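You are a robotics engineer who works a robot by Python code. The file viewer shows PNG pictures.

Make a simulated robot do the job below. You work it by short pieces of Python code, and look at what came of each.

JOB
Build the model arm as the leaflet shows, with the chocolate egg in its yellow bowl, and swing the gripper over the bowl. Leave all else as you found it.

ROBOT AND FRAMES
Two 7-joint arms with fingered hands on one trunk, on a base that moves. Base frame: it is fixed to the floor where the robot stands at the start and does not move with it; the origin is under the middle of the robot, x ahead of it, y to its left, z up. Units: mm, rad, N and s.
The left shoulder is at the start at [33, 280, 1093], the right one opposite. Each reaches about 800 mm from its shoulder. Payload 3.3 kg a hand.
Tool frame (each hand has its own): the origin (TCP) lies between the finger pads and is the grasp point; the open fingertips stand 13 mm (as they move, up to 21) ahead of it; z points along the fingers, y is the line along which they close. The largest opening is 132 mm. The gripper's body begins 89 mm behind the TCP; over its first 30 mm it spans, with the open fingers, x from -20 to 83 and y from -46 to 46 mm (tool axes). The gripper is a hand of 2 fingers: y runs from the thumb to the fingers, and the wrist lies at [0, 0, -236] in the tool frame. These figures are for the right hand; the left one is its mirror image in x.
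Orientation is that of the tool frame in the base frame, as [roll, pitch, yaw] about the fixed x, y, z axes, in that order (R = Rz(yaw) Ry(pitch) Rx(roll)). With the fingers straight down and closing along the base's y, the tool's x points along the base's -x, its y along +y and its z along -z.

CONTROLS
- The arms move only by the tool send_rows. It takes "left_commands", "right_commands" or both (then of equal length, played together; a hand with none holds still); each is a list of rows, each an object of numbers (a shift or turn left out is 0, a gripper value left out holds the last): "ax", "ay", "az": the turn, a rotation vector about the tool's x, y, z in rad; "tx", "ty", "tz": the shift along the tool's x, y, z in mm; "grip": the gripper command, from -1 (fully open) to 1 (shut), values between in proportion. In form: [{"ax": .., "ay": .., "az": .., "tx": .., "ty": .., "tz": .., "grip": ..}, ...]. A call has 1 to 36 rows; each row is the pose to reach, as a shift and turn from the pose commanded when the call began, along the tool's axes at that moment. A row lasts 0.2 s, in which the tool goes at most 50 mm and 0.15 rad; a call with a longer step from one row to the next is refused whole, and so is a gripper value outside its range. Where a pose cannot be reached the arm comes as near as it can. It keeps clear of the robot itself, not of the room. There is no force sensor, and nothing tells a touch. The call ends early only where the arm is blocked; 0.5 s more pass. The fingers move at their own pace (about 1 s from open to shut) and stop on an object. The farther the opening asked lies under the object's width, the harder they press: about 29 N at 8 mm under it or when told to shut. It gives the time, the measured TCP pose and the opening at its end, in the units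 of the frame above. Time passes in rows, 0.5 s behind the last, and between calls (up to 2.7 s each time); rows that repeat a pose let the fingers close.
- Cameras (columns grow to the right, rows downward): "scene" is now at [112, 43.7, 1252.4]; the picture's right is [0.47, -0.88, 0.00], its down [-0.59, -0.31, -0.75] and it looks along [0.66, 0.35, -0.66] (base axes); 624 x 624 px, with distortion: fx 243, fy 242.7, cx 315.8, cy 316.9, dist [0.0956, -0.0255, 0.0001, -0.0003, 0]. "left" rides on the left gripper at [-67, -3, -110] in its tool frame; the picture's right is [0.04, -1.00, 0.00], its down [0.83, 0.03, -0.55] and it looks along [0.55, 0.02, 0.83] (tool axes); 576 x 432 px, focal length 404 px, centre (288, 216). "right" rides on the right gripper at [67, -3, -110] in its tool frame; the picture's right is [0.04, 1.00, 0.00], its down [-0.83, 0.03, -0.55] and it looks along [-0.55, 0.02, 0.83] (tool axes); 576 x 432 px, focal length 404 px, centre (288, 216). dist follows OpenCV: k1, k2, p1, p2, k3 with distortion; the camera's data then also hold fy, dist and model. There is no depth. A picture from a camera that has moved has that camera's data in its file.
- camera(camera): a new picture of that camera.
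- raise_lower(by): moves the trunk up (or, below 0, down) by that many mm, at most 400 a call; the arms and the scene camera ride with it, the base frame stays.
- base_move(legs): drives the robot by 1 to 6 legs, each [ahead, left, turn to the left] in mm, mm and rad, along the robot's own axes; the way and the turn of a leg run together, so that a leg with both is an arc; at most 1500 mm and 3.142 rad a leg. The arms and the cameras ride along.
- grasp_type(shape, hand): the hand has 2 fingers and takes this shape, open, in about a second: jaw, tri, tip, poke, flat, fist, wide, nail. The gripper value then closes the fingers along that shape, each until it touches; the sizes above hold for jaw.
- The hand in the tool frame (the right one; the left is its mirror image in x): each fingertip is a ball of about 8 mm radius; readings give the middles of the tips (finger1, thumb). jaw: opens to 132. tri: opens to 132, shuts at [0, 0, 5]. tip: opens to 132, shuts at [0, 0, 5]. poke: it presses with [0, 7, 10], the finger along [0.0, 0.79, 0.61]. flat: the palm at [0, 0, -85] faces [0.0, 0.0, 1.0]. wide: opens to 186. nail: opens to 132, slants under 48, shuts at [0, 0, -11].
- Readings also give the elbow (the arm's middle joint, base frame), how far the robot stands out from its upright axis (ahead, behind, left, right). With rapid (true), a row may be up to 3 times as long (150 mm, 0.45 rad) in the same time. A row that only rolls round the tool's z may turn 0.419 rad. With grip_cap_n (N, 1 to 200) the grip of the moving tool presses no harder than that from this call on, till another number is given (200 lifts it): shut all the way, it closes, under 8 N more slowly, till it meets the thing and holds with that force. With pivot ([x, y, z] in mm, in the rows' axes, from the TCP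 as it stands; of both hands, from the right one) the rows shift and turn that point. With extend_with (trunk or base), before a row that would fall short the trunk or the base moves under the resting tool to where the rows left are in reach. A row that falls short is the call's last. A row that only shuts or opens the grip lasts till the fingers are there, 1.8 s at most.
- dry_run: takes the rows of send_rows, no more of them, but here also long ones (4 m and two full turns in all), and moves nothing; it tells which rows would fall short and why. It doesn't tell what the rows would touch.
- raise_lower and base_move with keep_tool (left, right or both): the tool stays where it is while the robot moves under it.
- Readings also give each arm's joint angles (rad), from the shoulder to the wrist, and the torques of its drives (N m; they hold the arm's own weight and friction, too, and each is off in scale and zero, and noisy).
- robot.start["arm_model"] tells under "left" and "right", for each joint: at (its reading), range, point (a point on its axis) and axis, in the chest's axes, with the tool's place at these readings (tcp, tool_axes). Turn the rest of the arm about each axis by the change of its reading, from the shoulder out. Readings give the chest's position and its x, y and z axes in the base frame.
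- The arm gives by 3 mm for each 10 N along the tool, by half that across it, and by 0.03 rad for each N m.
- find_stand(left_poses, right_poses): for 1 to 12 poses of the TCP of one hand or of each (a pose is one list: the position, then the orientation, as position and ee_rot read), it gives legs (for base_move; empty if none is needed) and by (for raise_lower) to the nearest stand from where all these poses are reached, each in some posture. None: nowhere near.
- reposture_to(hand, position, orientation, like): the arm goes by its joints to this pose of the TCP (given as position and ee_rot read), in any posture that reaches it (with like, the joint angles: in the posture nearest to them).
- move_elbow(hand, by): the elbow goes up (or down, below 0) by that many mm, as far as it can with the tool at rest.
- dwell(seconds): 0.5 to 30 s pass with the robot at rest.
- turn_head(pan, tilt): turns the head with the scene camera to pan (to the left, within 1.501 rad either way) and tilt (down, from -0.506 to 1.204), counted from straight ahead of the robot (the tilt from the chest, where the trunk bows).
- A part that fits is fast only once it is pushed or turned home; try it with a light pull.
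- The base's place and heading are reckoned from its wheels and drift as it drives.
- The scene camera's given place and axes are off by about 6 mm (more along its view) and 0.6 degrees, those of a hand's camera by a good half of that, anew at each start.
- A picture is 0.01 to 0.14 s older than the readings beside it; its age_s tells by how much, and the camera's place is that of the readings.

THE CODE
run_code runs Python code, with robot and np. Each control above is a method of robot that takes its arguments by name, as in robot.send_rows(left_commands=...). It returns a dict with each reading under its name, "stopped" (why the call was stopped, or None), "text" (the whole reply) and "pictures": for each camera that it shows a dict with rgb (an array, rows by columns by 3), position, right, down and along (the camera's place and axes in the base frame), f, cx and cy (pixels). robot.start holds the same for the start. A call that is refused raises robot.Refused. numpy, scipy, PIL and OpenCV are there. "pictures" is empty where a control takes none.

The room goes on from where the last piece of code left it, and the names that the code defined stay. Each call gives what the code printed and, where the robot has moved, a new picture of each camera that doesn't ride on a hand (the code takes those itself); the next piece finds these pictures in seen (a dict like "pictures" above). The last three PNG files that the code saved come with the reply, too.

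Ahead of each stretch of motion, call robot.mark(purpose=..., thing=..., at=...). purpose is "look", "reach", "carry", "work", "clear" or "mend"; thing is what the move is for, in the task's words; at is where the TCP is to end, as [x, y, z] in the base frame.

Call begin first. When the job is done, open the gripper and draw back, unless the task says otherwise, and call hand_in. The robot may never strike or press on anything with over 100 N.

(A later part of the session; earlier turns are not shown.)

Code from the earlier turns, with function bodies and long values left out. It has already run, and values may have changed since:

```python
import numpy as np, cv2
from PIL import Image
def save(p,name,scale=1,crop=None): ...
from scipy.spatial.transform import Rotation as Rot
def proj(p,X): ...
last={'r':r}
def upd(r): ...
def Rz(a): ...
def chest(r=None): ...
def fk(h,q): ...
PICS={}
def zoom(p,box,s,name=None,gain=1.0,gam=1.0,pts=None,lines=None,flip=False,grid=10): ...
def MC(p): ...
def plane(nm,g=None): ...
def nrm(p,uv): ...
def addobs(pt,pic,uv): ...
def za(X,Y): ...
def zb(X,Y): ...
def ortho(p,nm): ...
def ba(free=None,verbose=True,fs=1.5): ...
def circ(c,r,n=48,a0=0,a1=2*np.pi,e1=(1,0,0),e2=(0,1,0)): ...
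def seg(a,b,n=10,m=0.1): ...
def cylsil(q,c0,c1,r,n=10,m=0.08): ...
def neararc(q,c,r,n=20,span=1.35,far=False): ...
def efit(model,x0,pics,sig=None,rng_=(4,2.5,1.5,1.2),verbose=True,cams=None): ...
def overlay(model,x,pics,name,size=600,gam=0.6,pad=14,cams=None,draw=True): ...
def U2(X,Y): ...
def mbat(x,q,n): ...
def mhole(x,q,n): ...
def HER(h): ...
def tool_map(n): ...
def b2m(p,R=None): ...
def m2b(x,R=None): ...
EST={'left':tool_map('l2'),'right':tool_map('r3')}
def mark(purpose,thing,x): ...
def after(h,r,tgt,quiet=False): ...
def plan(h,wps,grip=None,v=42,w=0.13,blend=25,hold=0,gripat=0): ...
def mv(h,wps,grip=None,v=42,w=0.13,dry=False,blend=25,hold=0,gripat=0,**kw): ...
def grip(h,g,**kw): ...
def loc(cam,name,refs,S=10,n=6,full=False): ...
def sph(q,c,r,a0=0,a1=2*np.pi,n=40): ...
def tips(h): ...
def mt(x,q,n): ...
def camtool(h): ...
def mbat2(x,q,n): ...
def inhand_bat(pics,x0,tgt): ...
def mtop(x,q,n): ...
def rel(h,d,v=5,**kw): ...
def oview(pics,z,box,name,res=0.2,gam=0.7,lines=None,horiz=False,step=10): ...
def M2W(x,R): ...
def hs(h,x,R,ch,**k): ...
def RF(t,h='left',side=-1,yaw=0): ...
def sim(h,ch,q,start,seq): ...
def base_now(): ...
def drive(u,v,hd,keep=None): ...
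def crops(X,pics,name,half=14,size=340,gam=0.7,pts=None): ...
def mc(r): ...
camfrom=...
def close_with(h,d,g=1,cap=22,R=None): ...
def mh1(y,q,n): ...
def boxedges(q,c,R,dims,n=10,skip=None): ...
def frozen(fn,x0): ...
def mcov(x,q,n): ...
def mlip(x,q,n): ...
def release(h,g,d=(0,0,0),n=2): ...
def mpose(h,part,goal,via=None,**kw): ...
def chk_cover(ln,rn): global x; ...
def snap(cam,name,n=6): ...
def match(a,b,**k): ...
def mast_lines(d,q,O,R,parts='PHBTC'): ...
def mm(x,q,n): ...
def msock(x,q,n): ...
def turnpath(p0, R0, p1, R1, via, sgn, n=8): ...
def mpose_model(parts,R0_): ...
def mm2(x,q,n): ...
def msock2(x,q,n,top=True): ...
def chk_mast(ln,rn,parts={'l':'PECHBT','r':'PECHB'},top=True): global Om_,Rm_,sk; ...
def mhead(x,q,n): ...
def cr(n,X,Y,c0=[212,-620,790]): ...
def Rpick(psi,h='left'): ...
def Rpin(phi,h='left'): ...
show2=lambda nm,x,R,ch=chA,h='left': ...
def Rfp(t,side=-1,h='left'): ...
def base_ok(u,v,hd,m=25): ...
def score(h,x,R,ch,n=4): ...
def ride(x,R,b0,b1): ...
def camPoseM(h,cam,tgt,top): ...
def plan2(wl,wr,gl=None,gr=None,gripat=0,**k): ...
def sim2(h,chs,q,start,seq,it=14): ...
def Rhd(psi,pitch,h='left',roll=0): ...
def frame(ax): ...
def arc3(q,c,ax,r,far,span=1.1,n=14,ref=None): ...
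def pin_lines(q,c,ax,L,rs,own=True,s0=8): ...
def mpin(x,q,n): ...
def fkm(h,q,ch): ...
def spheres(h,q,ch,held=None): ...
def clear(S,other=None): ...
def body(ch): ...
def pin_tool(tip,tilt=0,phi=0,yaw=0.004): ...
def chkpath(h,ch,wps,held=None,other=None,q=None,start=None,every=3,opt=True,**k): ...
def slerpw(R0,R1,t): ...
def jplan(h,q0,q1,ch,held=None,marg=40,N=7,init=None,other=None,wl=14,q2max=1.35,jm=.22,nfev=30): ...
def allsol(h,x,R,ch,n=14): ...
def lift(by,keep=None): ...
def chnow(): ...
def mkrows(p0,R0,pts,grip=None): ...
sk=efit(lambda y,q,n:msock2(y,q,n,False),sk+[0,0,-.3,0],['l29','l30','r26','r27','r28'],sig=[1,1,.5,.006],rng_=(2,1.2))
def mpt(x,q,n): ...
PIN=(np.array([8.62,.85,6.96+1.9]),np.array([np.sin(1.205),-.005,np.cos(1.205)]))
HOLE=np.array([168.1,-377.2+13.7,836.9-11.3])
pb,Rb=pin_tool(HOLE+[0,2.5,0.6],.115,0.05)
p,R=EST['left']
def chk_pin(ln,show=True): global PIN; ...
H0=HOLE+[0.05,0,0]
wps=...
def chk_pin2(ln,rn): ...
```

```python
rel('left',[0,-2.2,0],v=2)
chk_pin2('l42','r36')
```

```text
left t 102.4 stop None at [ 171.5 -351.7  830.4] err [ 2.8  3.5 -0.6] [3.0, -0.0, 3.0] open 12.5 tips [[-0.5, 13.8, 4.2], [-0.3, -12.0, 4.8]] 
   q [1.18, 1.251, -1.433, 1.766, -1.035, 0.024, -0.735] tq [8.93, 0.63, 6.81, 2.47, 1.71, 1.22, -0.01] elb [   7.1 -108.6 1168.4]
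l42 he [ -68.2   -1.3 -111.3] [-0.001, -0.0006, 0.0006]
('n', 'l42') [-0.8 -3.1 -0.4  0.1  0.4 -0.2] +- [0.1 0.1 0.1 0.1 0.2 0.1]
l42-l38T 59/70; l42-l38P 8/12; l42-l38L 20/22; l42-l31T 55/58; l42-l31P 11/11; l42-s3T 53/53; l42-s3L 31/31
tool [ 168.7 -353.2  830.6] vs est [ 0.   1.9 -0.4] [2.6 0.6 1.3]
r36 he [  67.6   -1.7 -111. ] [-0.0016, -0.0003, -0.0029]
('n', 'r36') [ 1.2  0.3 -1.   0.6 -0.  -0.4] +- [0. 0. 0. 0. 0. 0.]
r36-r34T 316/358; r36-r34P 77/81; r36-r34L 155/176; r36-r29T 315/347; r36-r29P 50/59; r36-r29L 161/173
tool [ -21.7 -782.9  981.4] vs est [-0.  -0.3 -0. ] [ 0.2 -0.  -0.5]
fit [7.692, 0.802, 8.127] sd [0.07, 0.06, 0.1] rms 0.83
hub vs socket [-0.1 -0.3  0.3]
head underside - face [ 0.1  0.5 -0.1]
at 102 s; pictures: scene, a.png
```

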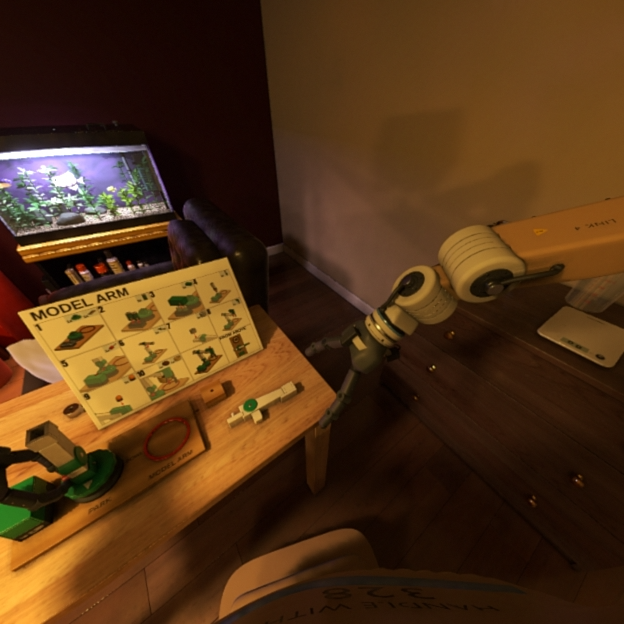

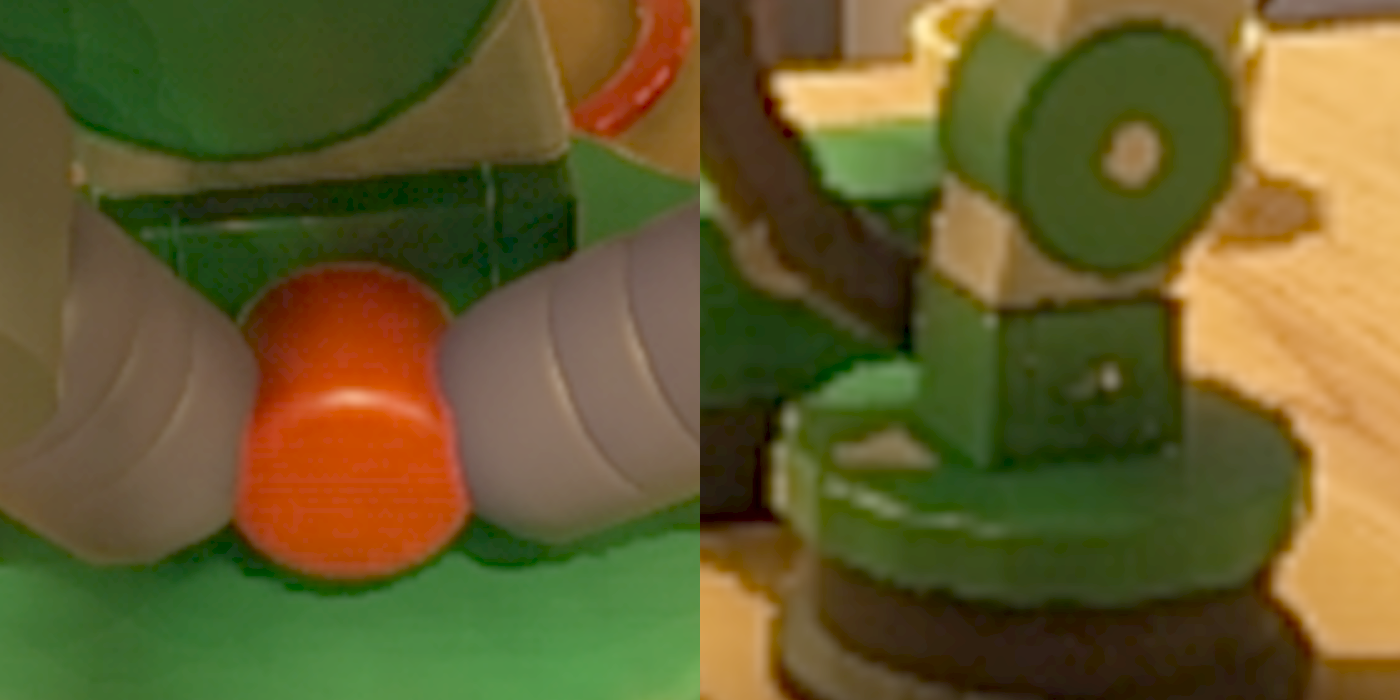

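```python
import inspect
a=robot.camera(camera='scene')['pictures']['scene']; save(a,'a.png',1.5)
b=robot.camera(camera='left')['pictures']['left']; c=robot.camera(camera='right')['pictures']['right']
Image.fromarray(np.hstack([b['rgb'],c['rgb']])).save('b.png')
save(PICS['h1'],'c.png',2)
print(EST)
```

```text
{'left': (array([ 168.7, -353.2,  830.6]), array([[-0. , -1. ,  0. ],
       [-0.9, -0. , -0.4],
       [ 0.4, -0.1, -0.9]])), 'right': (array([ -21.7, -782.9,  981.4]), array([[-0.3, -0.9,  0.3],
       [-0.7,  0.4,  0.6],
       [-0.7, -0. , -0.8]]))}
at 102 s; pictures: a.png, b.png, c.png
```

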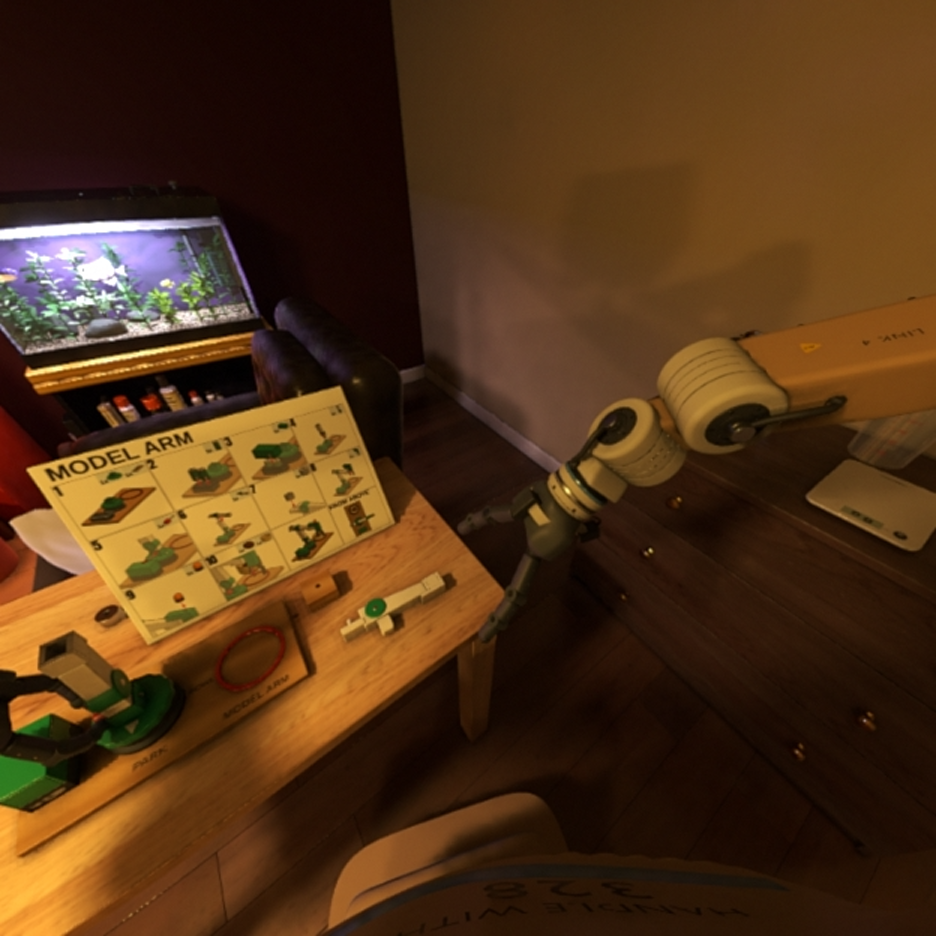

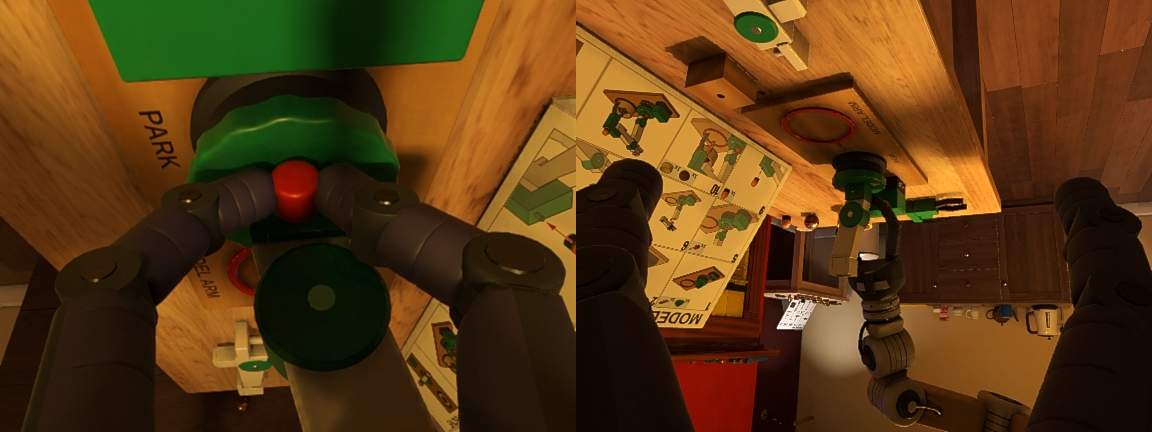

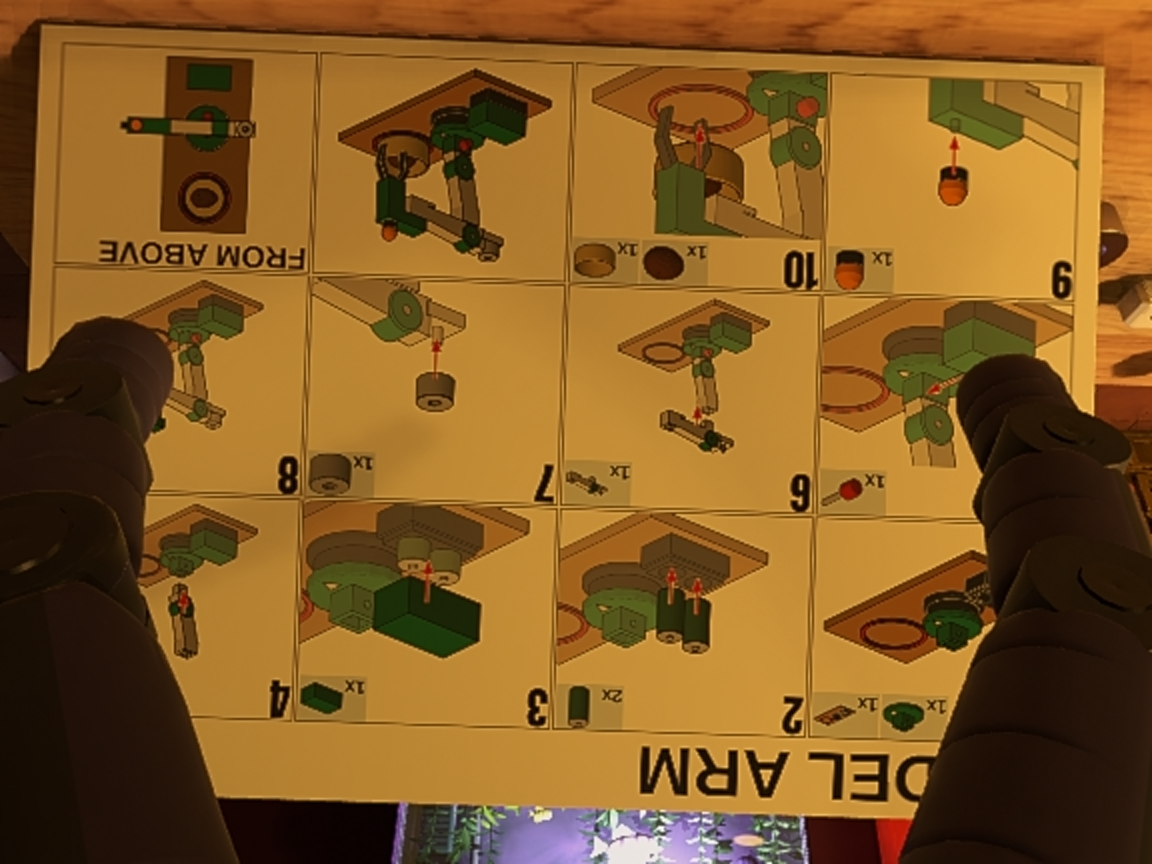

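```python
p=PICS['h1']
a=zoom(p,(140,130,420,260),5,flip=True,gam=.8); Image.fromarray(a).save('a.png')
b=zoom(p,(20,10,290,140),5,flip=True,gam=.8); Image.fromarray(b).save('b.png')
c=zoom(p,(280,20,550,150),5,flip=True,gam=.8); Image.fromarray(c).save('c.png')
```

```text
at 102 s; pictures: a.png, b.png, c.png
```

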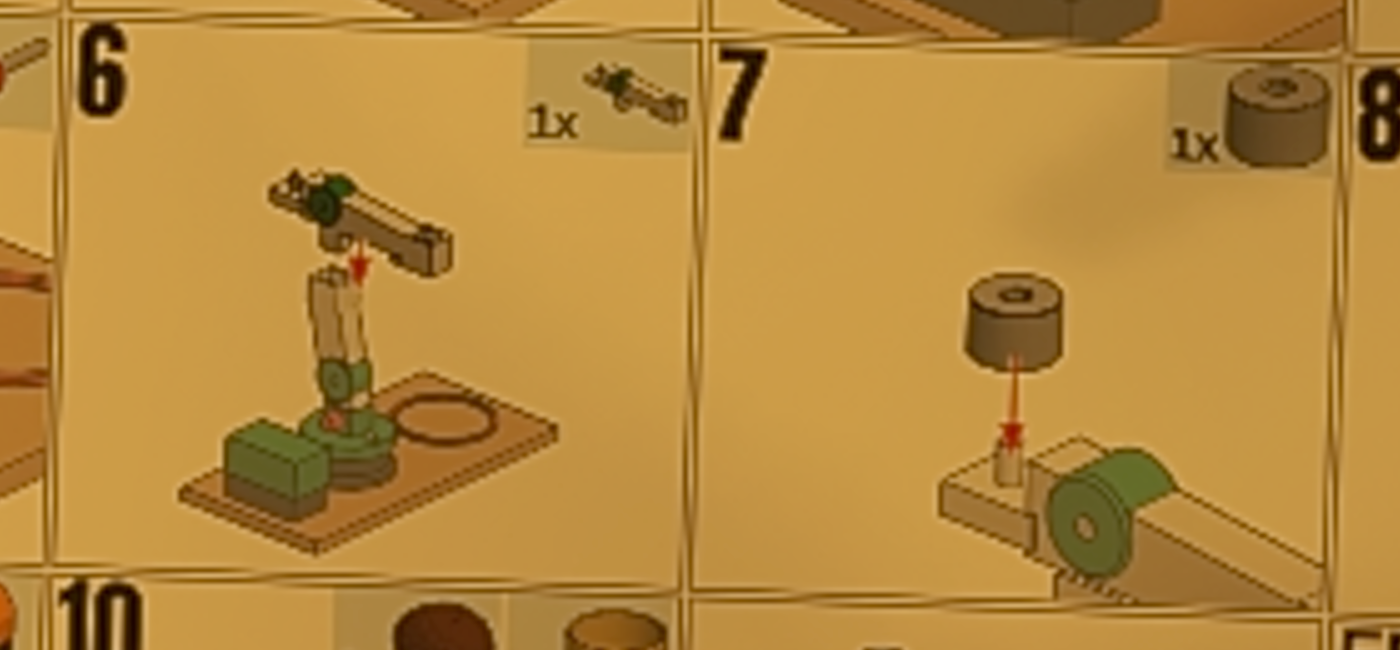

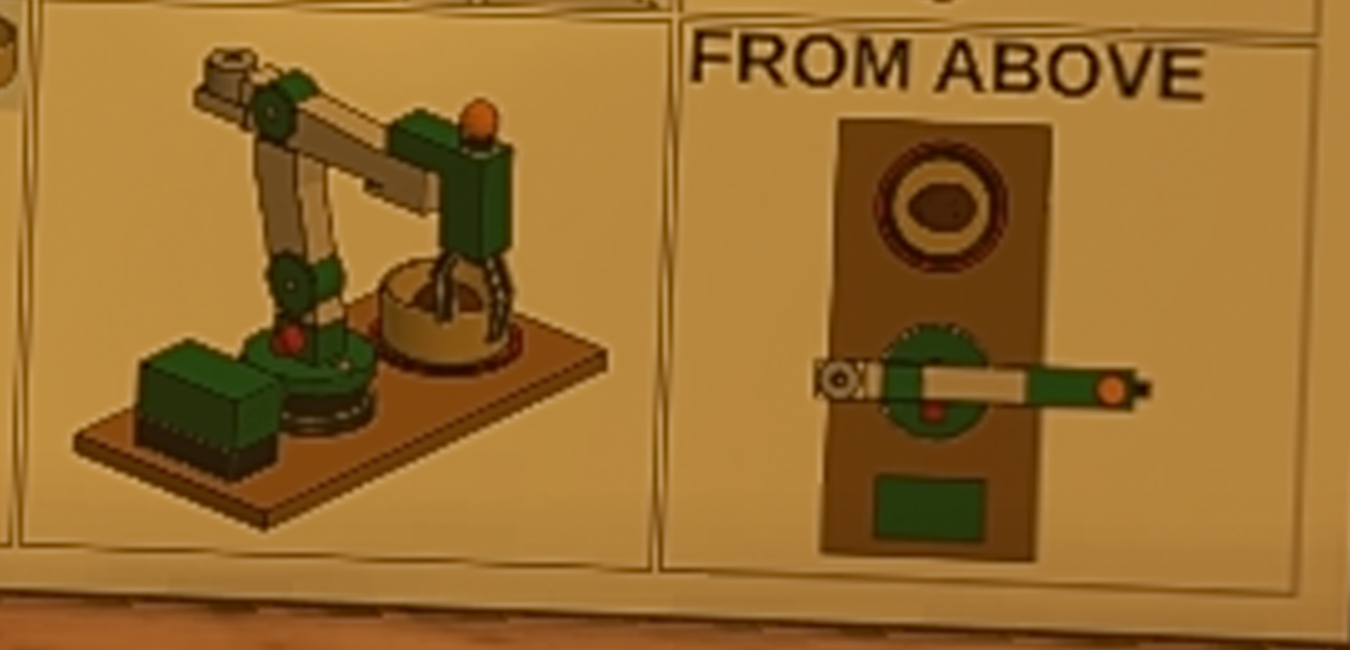

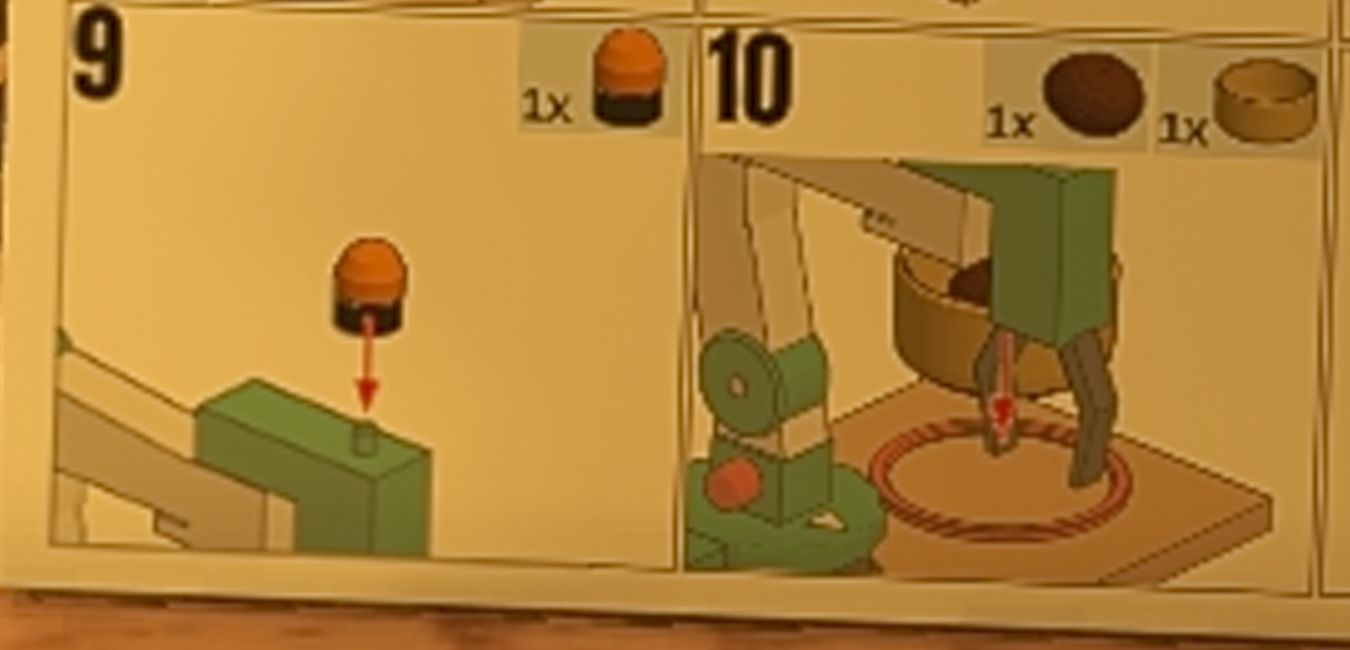

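```python
mark('work','red pin (light pull to check it holds)',EST['left'][0]+[0,2,0])
r=rel('left',[0,5,0],v=5)
chk_pin2('l43','r37')
```

```text
left t 102.9 stop None at [ 170.8 -351.3  831.8] err [ 2.1 -3.1  1.2] [-4.0, -1.0, -2.0] open 12.5 tips [[-0.5, 13.8, 4.2], [-0.3, -12.0, 4.8]] 
   q [1.176, 1.257, -1.433, 1.761, -1.03, 0.031, -0.745] tq [8.49, 3.22, 6.26, 0.54, 0.84, 0.31, -0.1] elb [  10.4 -109.  1169.5]
l43 he [ -69.2   -1.4 -108.8] [0.0, -0.0018, -0.0008]
('n', 'l43') [-0.3 -2.8  0.7 -0.5  0.5 -0.1] +- [0.1 0.1 0.1 0.1 0.2 0.1]
l43-l38T 60/66; l43-l38P 8/12; l43-l38L 21/21; l43-l31T 55/57; l43-l31P 11/11; l43-s3T 53/53; l43-s3L 34/34
tool [ 169.  -352.5  830.5] vs est [ 0.3 -4.3 -0.1] [-3.5 -0.4 -2.1]
r37 he [  64.3   -3.6 -109.7] [0.0001, -0.0013, -0.0024]
('n', 'r37') [-0.5 -0.1 -1.6  0.7  0.7 -1.1] +- [0. 0. 0. 0. 0. 0.]
r37-r34T 334/365; r37-r34P 77/78; r37-r34L 168/176; r37-r29T 299/333; r37-r29P 54/61; r37-r29L 162/176
tool [ -21.7 -783.7  981.1] vs est [ 0.  -0.9 -0.3] [ 0.8  0.2 -0.6]
fit [7.949, 0.909, 8.141] sd [0.07, 0.06, 0.1] rms 0.78
hub vs socket [-0.1 -0.1  0.3]
head underside - face [ 0.4  0.8 -0.2]
at 103 s; pictures: scene, a.png
```

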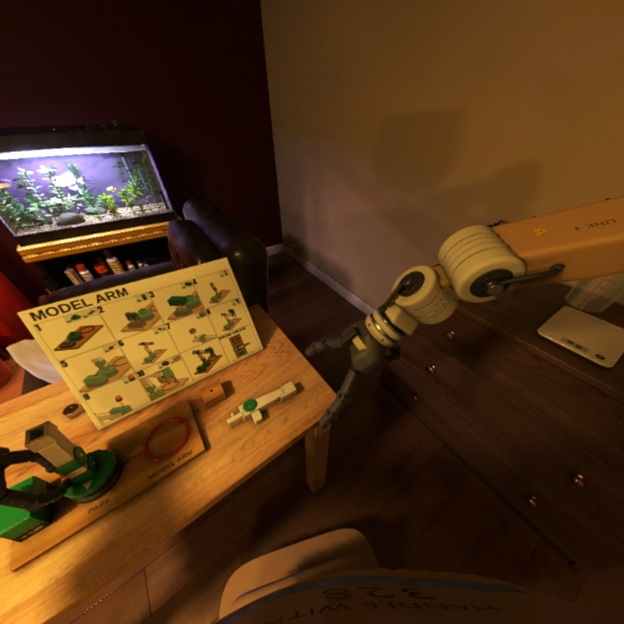

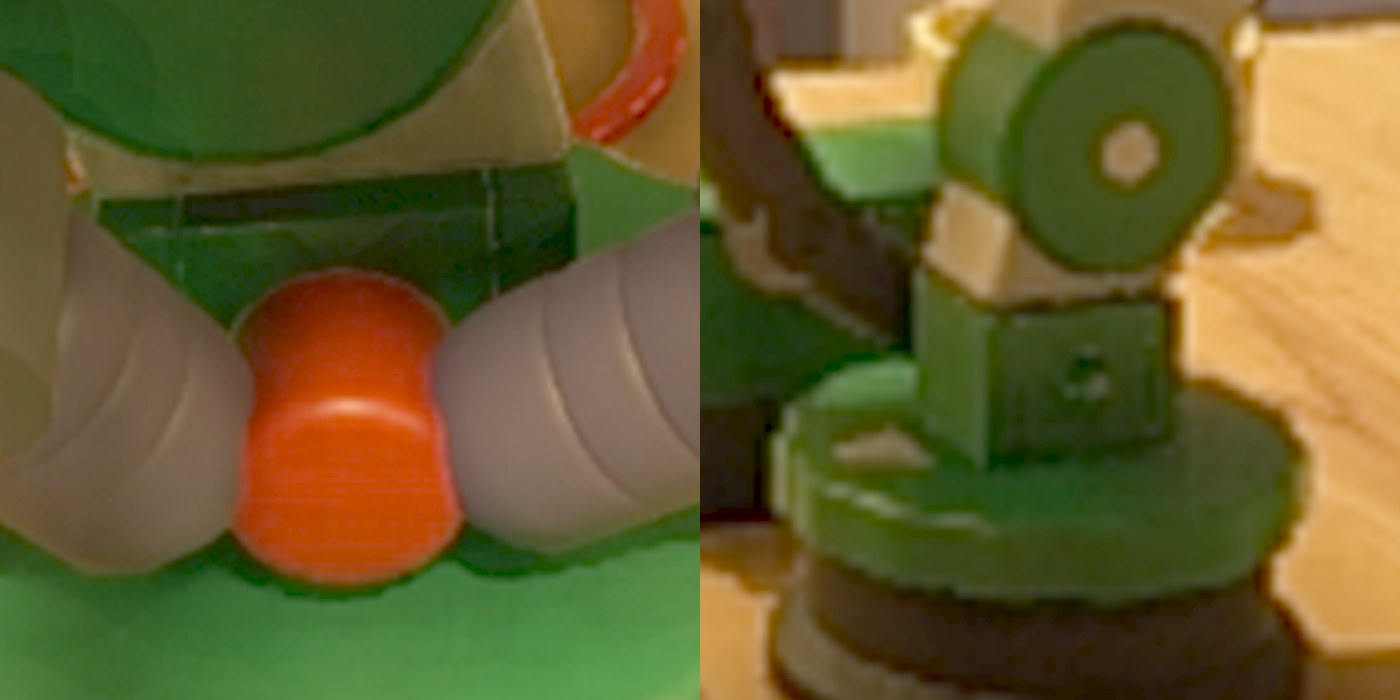

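```python
def pinm(ln,rn):
    p,R=tool_map(ln)
    cams={ln:camfrom('left',np.zeros(3),np.eye(3),PICS[ln]['rgb'])}
    def mph(x,q,n): return pin_lines(q,np.array(x[:3]),PIN[1],31.2,2.85)[-2:]
    xx=efit(mph,PIN[0],[ln],sig=[2,1,.1],cams=cams,rng_=(4,2,1.2),verbose=False)
    xh=efit(mpose_model('H',Rz(.004)),np.r_[sk[:3],0,0,0],[ln,rn],sig=[2,2,.5,.001,.001,.001],rng_=(4,2,1.2),verbose=False)
    print(ln,'tool',np.round(p,2).tolist(),'hub',np.round(xh[:3]-sk[:3],2).tolist(),'inhand',np.round(xx,2).tolist(),'gap',np.round(p+R@xx-HOLE-(xh[:3]-sk[:3]),2).tolist())
pinm('l41','r35');pinm('l42','r36');pinm('l43','r37')
ims=[]
for rn in ('r35','r36','r37'):
    q=MC(rn); cc=proj(q,HOLE+[0,-27,0]); ims.append(zoom(q,(cc[0]-12,cc[1]-12,cc[0]+12,cc[1]+12),18,gam=.5,flip=True))
Image.fromarray(np.hstack([cv2.resize(i,(432,432)) for i in ims])).save('a.png')
```

```text
l41 tool [168.65, -352.95, 831.02] hub [-0.09, -0.18, 0.31] inhand [7.69, 0.78, 8.13] gap [0.13, 0.65, 0.22]
l42 tool [168.67, -353.22, 830.65] hub [-0.08, -0.26, 0.27] inhand [7.69, 0.8, 8.13] gap [0.13, 0.47, -0.14]
l43 tool [169.02, -352.51, 830.5] hub [-0.14, -0.14, 0.27] inhand [7.95, 0.91, 8.14] gap [0.4, 0.8, -0.18]
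at 103 s; pictures: a.png
```

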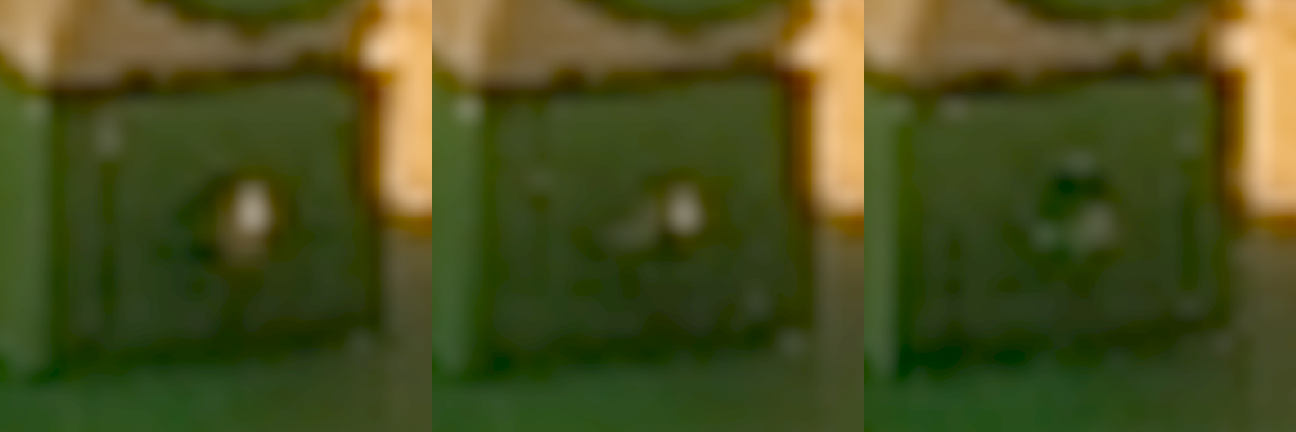

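```python
r=rel('left',[0,1.5,0],v=5)
chk_pin2('l44','r38'); pinm('l44','r38')
```

```text
left t 103.4 stop None at [ 170.8 -349.8  830. ] err [ 1.7  1.2 -0.5] [-2.0, 1.0, -2.0] open 12.5 tips [[-0.5, 13.8, 4.2], [-0.3, -12.0, 4.8]] 
   q [1.175, 1.258, -1.433, 1.754, -1.026, 0.038, -0.754] tq [8.6, 4.29, 5.74, -0.22, 0.46, -0.21, -0.07] elb [   8.6 -111.8 1168.7]
l44 he [ -67.9   -3.1 -110.4] [-0.0004, -0.0002, 0.0001]
('n', 'l44') [-1.3 -2.4  0.1 -0.4 -0.   1.5] +- [0.1 0.1 0.1 0.1 0.2 0.1]
l44-l38T 60/69; l44-l38P 8/11; l44-l38L 21/21; l44-l31T 58/61; l44-l31P 11/11; l44-s3T 54/54; l44-s3L 33/33
tool [ 169.6 -351.3  830.2] vs est [ 0.6 -0.3 -0.3] [-2.3  0.5 -1.9]
r38 he [  64.3   -3.9 -109.6] [-0.0018, -0.0011, -0.0032]
('n', 'r38') [-0.5 -0.1 -1.5  0.6  0.9 -1.3] +- [0. 0. 0. 0. 0. 0.]
r38-r34T 324/366; r38-r34P 84/84; r38-r34L 163/173; r38-r29T 326/349; r38-r29P 59/69; r38-r29L 170/174
tool [ -21.7 -783.4  981.3] vs est [-0.   0.3  0.2] [-0.6 -0.2  0.4]
fit [8.201, 0.824, 8.098] sd [0.07, 0.08, 0.1] rms 1.02
hub vs socket [-0.1 -0.2  0.3]
head underside - face [ 1.   1.9 -0.3]
l44 tool [169.63, -351.3, 830.23] hub [-0.09, -0.24, 0.26] inhand [8.2, 0.82, 8.1] gap [1.01, 1.88, -0.28]
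at 103 s; pictures: scene, a.png
```

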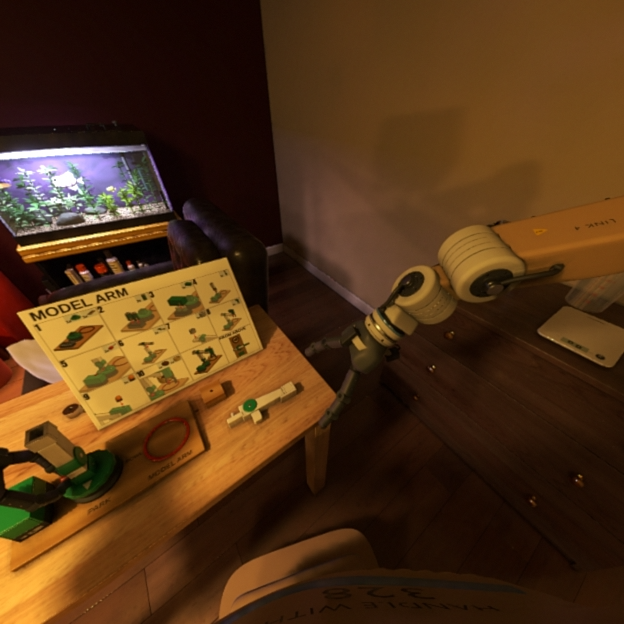

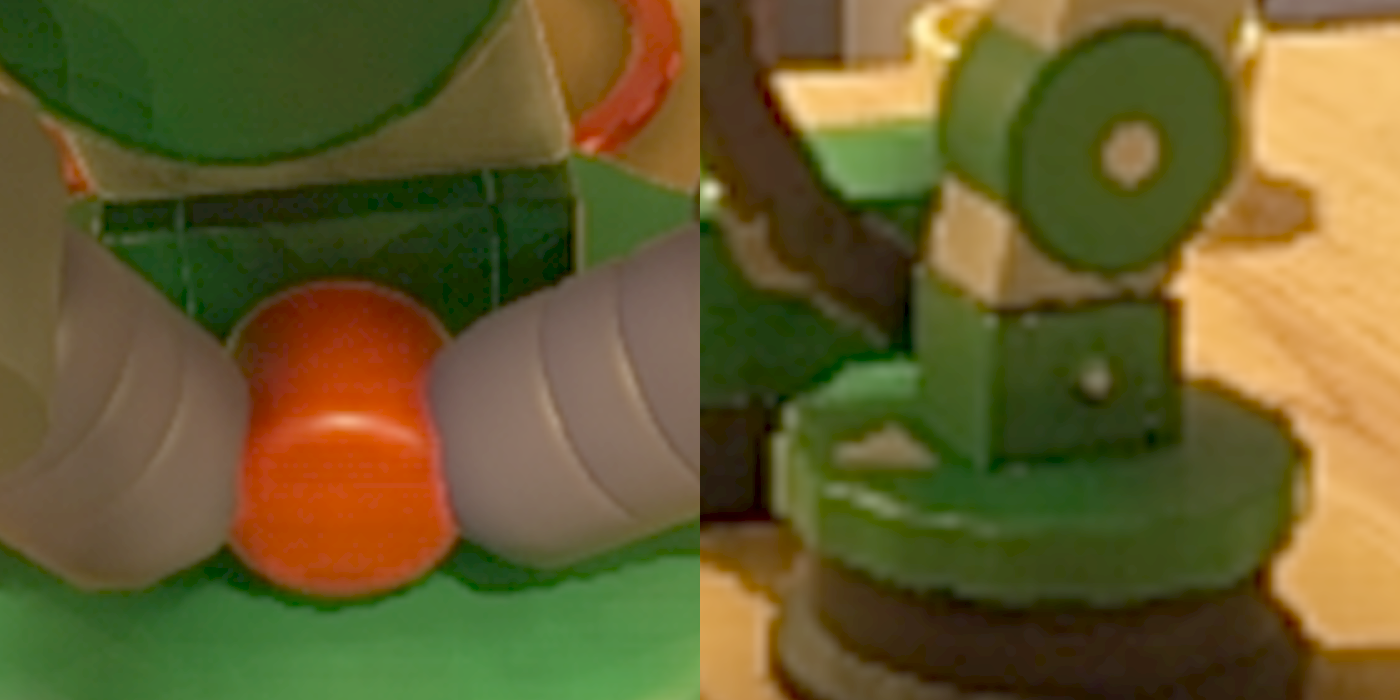

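```python
for ln in ['l24','l25','l26','l27','l28','l29','l30','l31','l32','l33','l34','l35','l36','l37','l38','l39','l40','l41','l42','l43','l44']:
    p,R=tool_map(ln); print(ln,np.round(p,2).tolist(),np.round(R[:,2],2).tolist(), [k for k in PICS[ln].keys()] if ln=='l30' else '')
print(HOLE,PIN)
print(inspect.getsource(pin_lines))
print(last['r']['text'])
```

```text
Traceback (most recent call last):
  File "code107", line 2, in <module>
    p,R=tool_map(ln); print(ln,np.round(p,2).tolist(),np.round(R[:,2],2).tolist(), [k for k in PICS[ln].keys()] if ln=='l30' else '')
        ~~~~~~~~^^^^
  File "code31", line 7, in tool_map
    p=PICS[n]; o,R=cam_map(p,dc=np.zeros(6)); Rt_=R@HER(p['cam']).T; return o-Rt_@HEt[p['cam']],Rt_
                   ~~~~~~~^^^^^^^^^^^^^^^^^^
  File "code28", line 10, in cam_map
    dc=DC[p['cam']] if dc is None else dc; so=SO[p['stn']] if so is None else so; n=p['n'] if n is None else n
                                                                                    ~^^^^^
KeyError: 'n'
at 103 s; pictures: none, as the robot has not moved
```

```python
for ln in ['l24','l25','l26','l27','l28','l29','l30','l31','l32','l33','l34','l35','l36','l37','l38','l39','l40','l41','l42','l43','l44']:
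    if 'n' not in PICS[ln]: print(ln,'no loc'); continue
    p,R=tool_map(ln); print(ln,np.round(p,2).tolist(),np.round(R[:,2],2).tolist(), [k for k in PICS[ln].keys()] if ln=='l30' else '')
print(HOLE,PIN)
print(last['r']['text'])
ims=[cv2.resize(PICS[n]['rgb'][::-1,::-1],(384,288)) for n in ['l25','l26','l27','l28','l29','l30','l31','l32','l33','l34','l35','l36','l37','l38','l39','l40']]
Image.fromarray(np.vstack([np.hstack(ims[i:i+4]) for i in range(0,16,4)])).save('a.png')
```

```text
l24 no loc
l25 [181.15, -373.31, 929.47] [0.0, -1.0, -0.01] 
l26 [181.57, -369.95, 917.89] [0.02, -1.0, -0.02] 
l27 [181.48, -372.12, 907.89] [0.02, -1.0, -0.02] 
l28 [181.96, -371.34, 893.7] [0.02, -1.0, -0.01] 
l29 [182.12, -371.24, 893.21] [0.02, -1.0, -0.01] 
l30 [181.86, -371.21, 894.15] [0.02, -1.0, -0.02] ['position', 'right', 'down', 'along', 'f', 'cx', 'cy', 'age_s', 'rgb', 'cam', 'stn', 'name', 'tcp', 'ep', 'n', 'R0']
l31 [112.43, -298.3, 898.51] [0.02, -1.0, -0.02] 
l32 [14.95, -512.5, 898.69] [-0.08, -1.0, -0.02] 
l33 [188.66, -595.86, 830.74] [0.77, -0.54, -0.34] 
l34 [215.88, -614.67, 807.14] [0.78, -0.53, -0.34] 
l35 no loc
l36 [213.65, -614.04, 851.58] [0.78, -0.53, -0.34] 
l37 [212.97, -615.66, 970.69] [0.78, -0.53, -0.35] 
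l38 [169.01, -316.03, 855.27] [0.05, -0.24, -0.97] 
l39 [167.56, -321.25, 835.43] [0.05, -0.24, -0.97] 
l40 [168.37, -333.22, 829.61] [0.05, -0.36, -0.93] 
l41 [168.66, -352.95, 831.02] [0.05, -0.36, -0.93] 
l42 [168.68, -353.22, 830.65] [0.05, -0.35, -0.93] 
l43 [169.03, -352.51, 830.5] [0.05, -0.36, -0.93] 
l44 [169.63, -351.3, 830.23] [0.05, -0.36, -0.93] 
[ 168.1 -363.5  825.6] (array([8.5, 0.6, 8.2]), array([ 0.9, -0. ,  0.4]))
t: 103.4
left_position: [587.8, -130.8, 830.0]
left_ee_rot: [-3.086, -0.366, -1.478]
left_opening: 12.5
left_shape: jaw
left_fingertips: [[-0.5, 13.8, 4.2], [-0.3, -12.0, 4.8]]
left_joint angles: [1.175, 1.258, -1.433, 1.754, -1.026, 0.038, -0.754]
left_joint torques: [8.6, 4.29, 5.74, -0.22, 0.46, -0.21, -0.07]
left_elbow: [399.4, 87.1, 1168.7]
right_position: [445.4, -585.5, 981.0]
right_ee_rot: [-3.139, 0.706, -1.897]
right_opening: 131.8
right_shape: jaw
right_fingertips: [[0.3, 73.9, 4.6], [-0.1, -74.8, 4.5]]
right_joint angles: [1.979, 0.724, -2.121, 2.108, -0.469, 0.199, -0.077]
right_joint torques: [9.45, -0.66, 6.12, -0.54, 0.92, 0.03, -0.05]
right_elbow: [248.7, -910.3, 1285.4]
left joints allow a turn about the tool's z of: [2.269, -3.84]
trunk travel left (down, up): [-494.0, 267.0]
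robot x, y, heading: [124.3, -405.0, -0.271]
stands out: [441.0, 308.0, 613.0, 526.0]
chest position: [135.1, -406.8, 1212.6]
chest axes: [[0.9643, -0.2638, -0.0242], [0.2639, 0.9645, -0.0006], [0.0235, -0.0058, 0.9997]]
head pan, tilt: [-0.25, 0.721]
at 103 s; pictures: a.png
```

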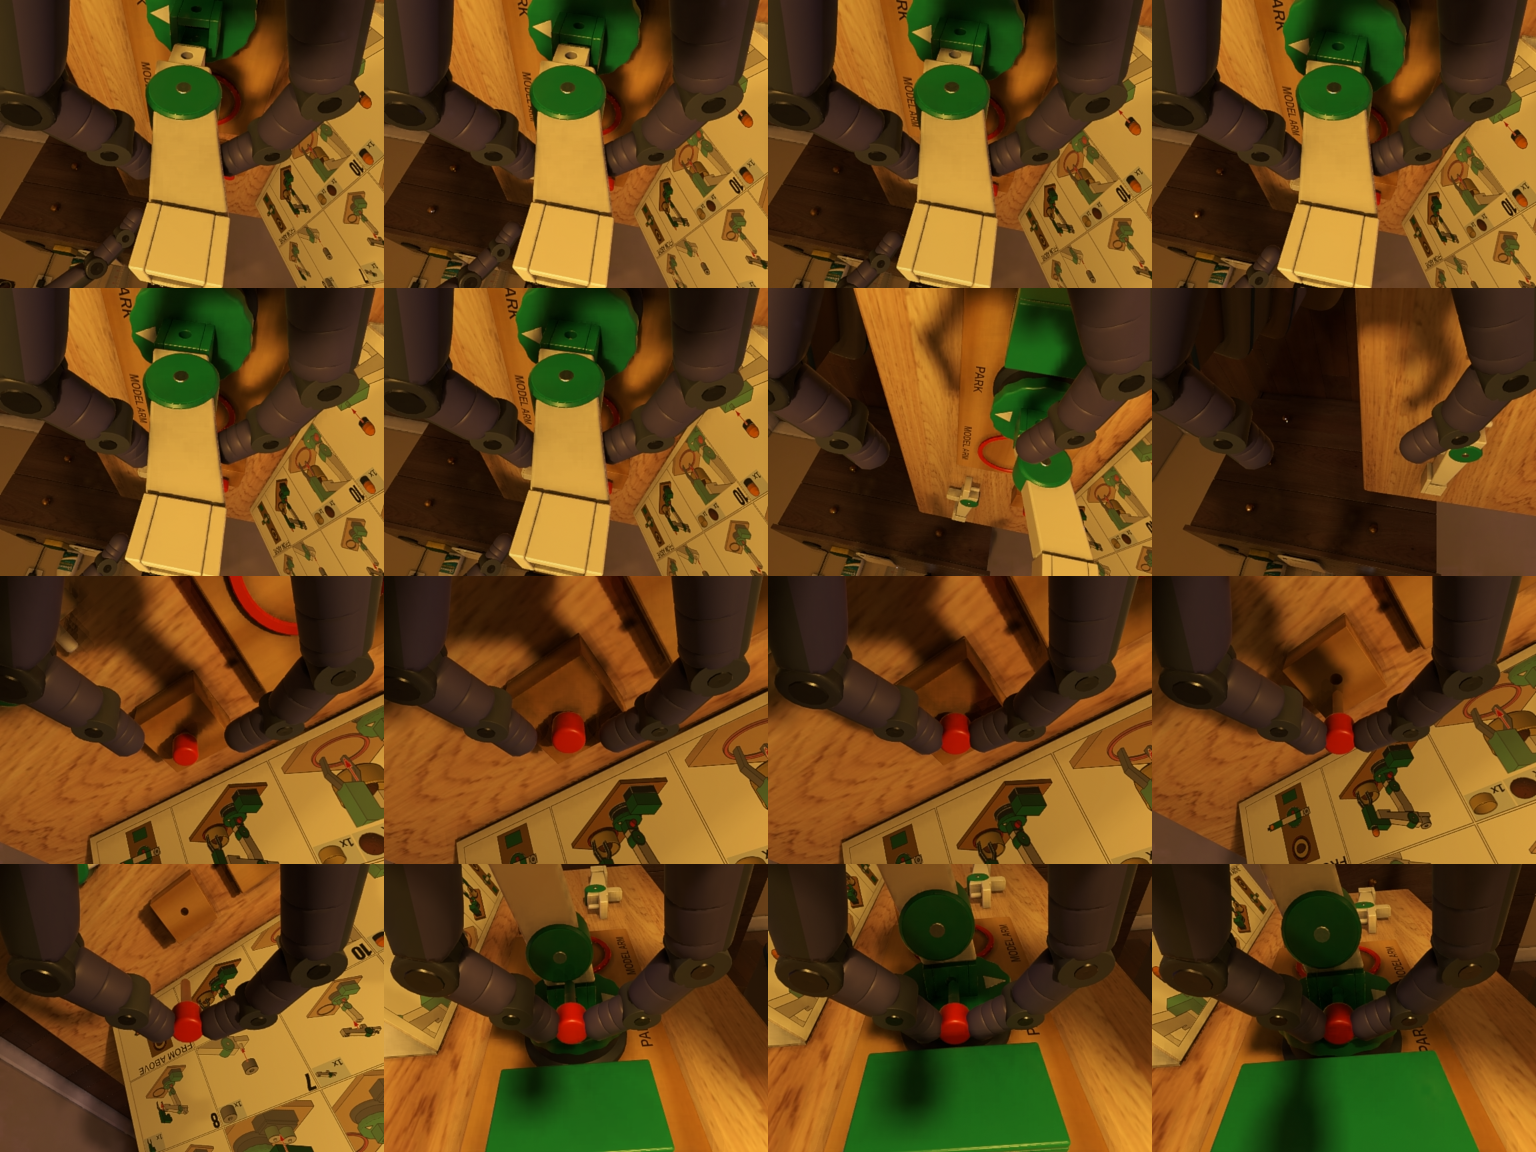

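```python
mark('work','red pin (press home)',[168.5,-353.5,830.7])
r=rel('left',[-0.8,-9.7,0.3],v=5)
chk_pin2('l45','r39'); pinm('l45','r39')
```

```text
left t 104.5 stop None at [ 169.4 -350.5  829.6] err [ 0.5 10.5 -0.9] [12.0, -0.0, 7.0] open 12.5 tips [[-0.5, 13.8, 4.2], [-0.3, -12.0, 4.8]] 
   q [1.178, 1.246, -1.429, 1.766, -1.04, 0.017, -0.728] tq [9.53, -2.21, 7.17, 3.62, 2.35, 1.78, 0.01] elb [  11.4 -113.7 1168.2]
l45 he [ -66.8   -3.8 -110.9] [0.001, 0.0026, 0.0003]
('n', 'l45') [-1.3 -2.9 -0.5 -0.5  0.6  1.5] +- [0.1 0.1 0.1 0.1 0.2 0.1]
l45-l38T 56/63; l45-l38P 9/13; l45-l38L 20/20; l45-l31T 52/55; l45-l31P 12/12; l45-s3T 52/52; l45-s3L 29/29
tool [ 169.  -353.6  830.4] vs est [-0.4 -3.   0.8] [-3.6 -0.7  0.6]
r39 he [  65.6   -1.3 -110.1] [-0.0002, 0.0014, 0.0001]
('n', 'r39') [ 1.1 -0.4 -1.3  0.9 -1.1 -0.8] +- [0.  0.  0.  0.  0.  0.1]
r39-r34T 312/358; r39-r34P 66/70; r39-r34L 158/175; r39-r29T 293/339; r39-r29P 61/78; r39-r29L 161/173
tool [ -22.  -782.4  981.2] vs est [-0.3  1.  -0. ] [-0.4  0.2  0.5]
fit [7.548, 0.753, 8.125] sd [0.07, 0.06, 0.1] rms 0.9
hub vs socket [-0.1 -0.1  0.3]
head underside - face [ 0.6  0.1 -0.4]
l45 tool [168.99, -353.57, 830.43] hub [-0.12, -0.11, 0.29] inhand [7.55, 0.75, 8.13] gap [0.57, 0.12, -0.44]
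at 104 s; pictures: scene, a.png
```

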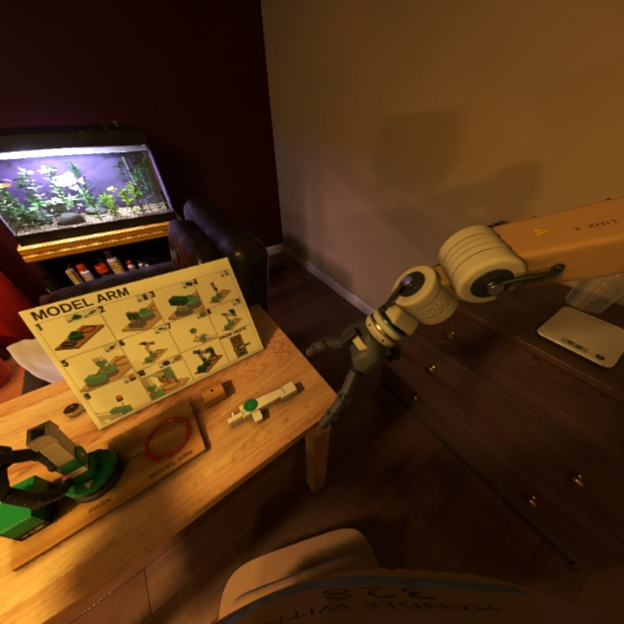

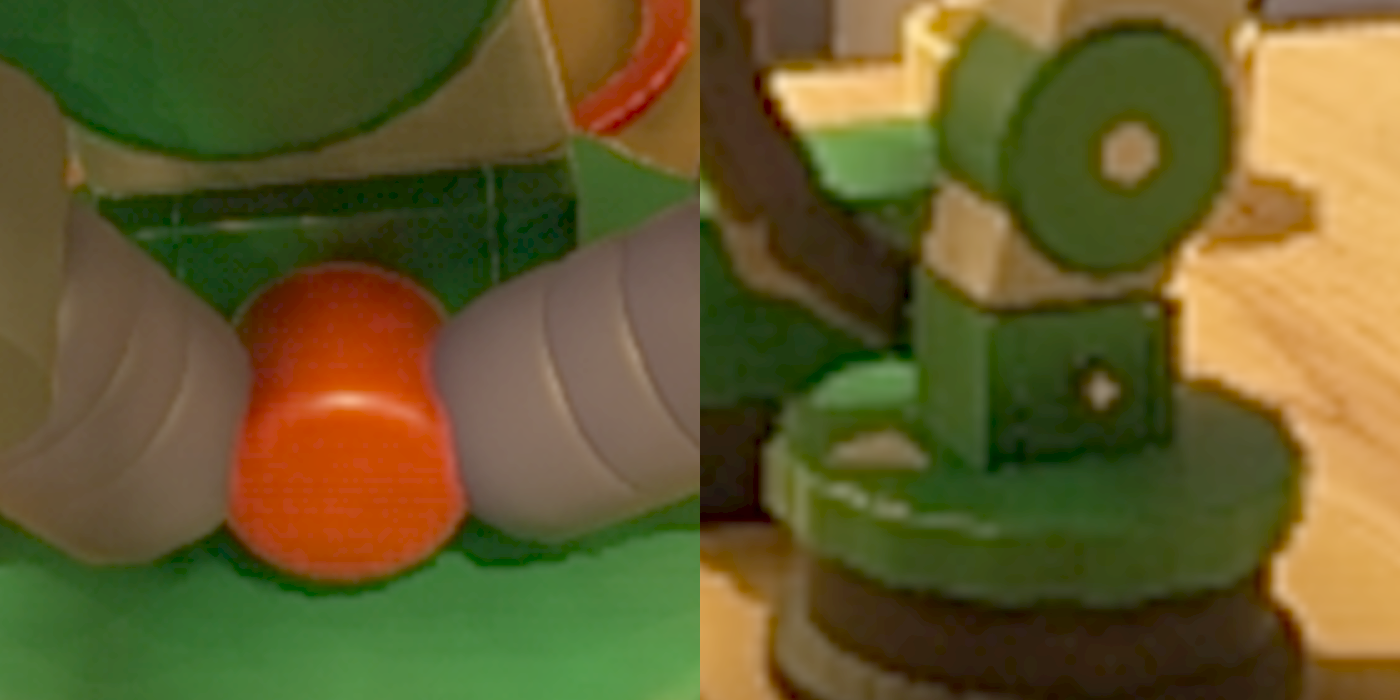

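```python
def dforce(h,t1,t0,q=None,pt=None):
    q=np.array(last['r'][h+'_joint angles']) if q is None else np.array(q)
    x,Rr,pts,axs=fk(h,q); c,C=chest(); _,Cm=b2m(c,C)
    J=np.cross(axs,x-pts)/1000
    dt=np.array(t1)-np.array(t0); w=1/np.array([.6,.6,.4,.4,.2,.2,.2])
    F=np.linalg.lstsq(J*w[:,None],dt*w,rcond=None)[0]
    return np.round(Cm@F,1),np.round(dt-J@F,2)
t43=[8.49, 3.22, 6.26, 0.54, 0.84, 0.31, -0.1]; t44=[8.6, 4.29, 5.74, -0.22, 0.46, -0.21, -0.07]; t45=last['r']['left_joint torques']
print(dforce('left',t45,t43)); print(dforce('left',t44,t43)); print(dforce('left',t45,t44))
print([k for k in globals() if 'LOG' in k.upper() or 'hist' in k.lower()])
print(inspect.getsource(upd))
```

```text
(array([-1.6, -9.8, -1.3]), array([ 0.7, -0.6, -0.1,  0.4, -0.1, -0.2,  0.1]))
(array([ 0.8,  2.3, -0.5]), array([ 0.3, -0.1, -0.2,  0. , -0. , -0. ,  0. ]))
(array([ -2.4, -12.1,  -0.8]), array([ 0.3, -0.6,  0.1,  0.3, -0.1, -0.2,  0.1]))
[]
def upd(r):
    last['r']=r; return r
at 104 s; pictures: none, as the robot has not moved
```

```python
r=rel('left',[0,-3.3,0],v=5); t46=r['left_joint torques']
chk_pin2('l46','r40'); pinm('l46','r40'); print(dforce('left',t46,t43))
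```

```text
left t 105.2 stop None at [ 171.1 -354.1  830. ] err [ 2.1  2.8 -0.4] [5.0, -0.0, 3.0] open 12.9 tips [[-0.5, 13.8, 4.2], [-0.3, -12.0, 4.8]] 
   q [1.182, 1.239, -1.428, 1.77, -1.047, 0.01, -0.716] tq [10.08, -3.26, 8.3, 3.83, 3.34, 2.09, -0.02] elb [  12.  -115.9 1165.7]
l46 he [ -67.2   -0.9 -110.7] [-0.0013, 0.0023, -0.0003]
('n', 'l46') [ 0.1 -2.6  0.   1.5  0.6  0.4] +- [0.1 0.1 0.1 0.1 0.2 0.2]
l46-l38T 56/67; l46-l38P 0/10; l46-l38L 20/21; l46-l31T 53/56; l46-l31P 0/11; l46-s3T 50/50; l46-s3L 28/28
tool [ 168.9 -356.3  830.6] vs est [-0.1  0.6  0.2] [3.3 1.4 2.1]
r40 he [  65.7   -1.4 -110.1] [-0.0002, 0.0012, 0.0005]
('n', 'r40') [ 1.  -0.5 -1.3  0.9 -1.1 -0.8] +- [0.  0.  0.  0.  0.  0.1]
r40-r34T 319/345; r40-r34P 29/57; r40-r34L 162/173; r40-r29T 285/331; r40-r29P 22/46; r40-r29L 156/173
tool [ -22.  -782.8  981.1] vs est [ 0.  -0.4 -0.1] [ 0.4  0.2 -0.3]
fit [7.19, 0.81, 8.116] sd [0.07, 0.07, 0.1] rms 1.02
hub vs socket [-0.3 -2.7  0.2]
head underside - face [ 0.6  0.3 -0.3]
l46 tool [168.92, -356.32, 830.61] hub [-0.31, -2.67, 0.2] inhand [7.19, 0.81, 8.12] gap [0.65, 0.28, -0.33]
(array([ -0.4, -12.8,  -1.1]), array([ 0.3, -0.4,  0. ,  0.2, -0.1, -0.1,  0.1]))
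at 105 s; pictures: scene, a.png
```

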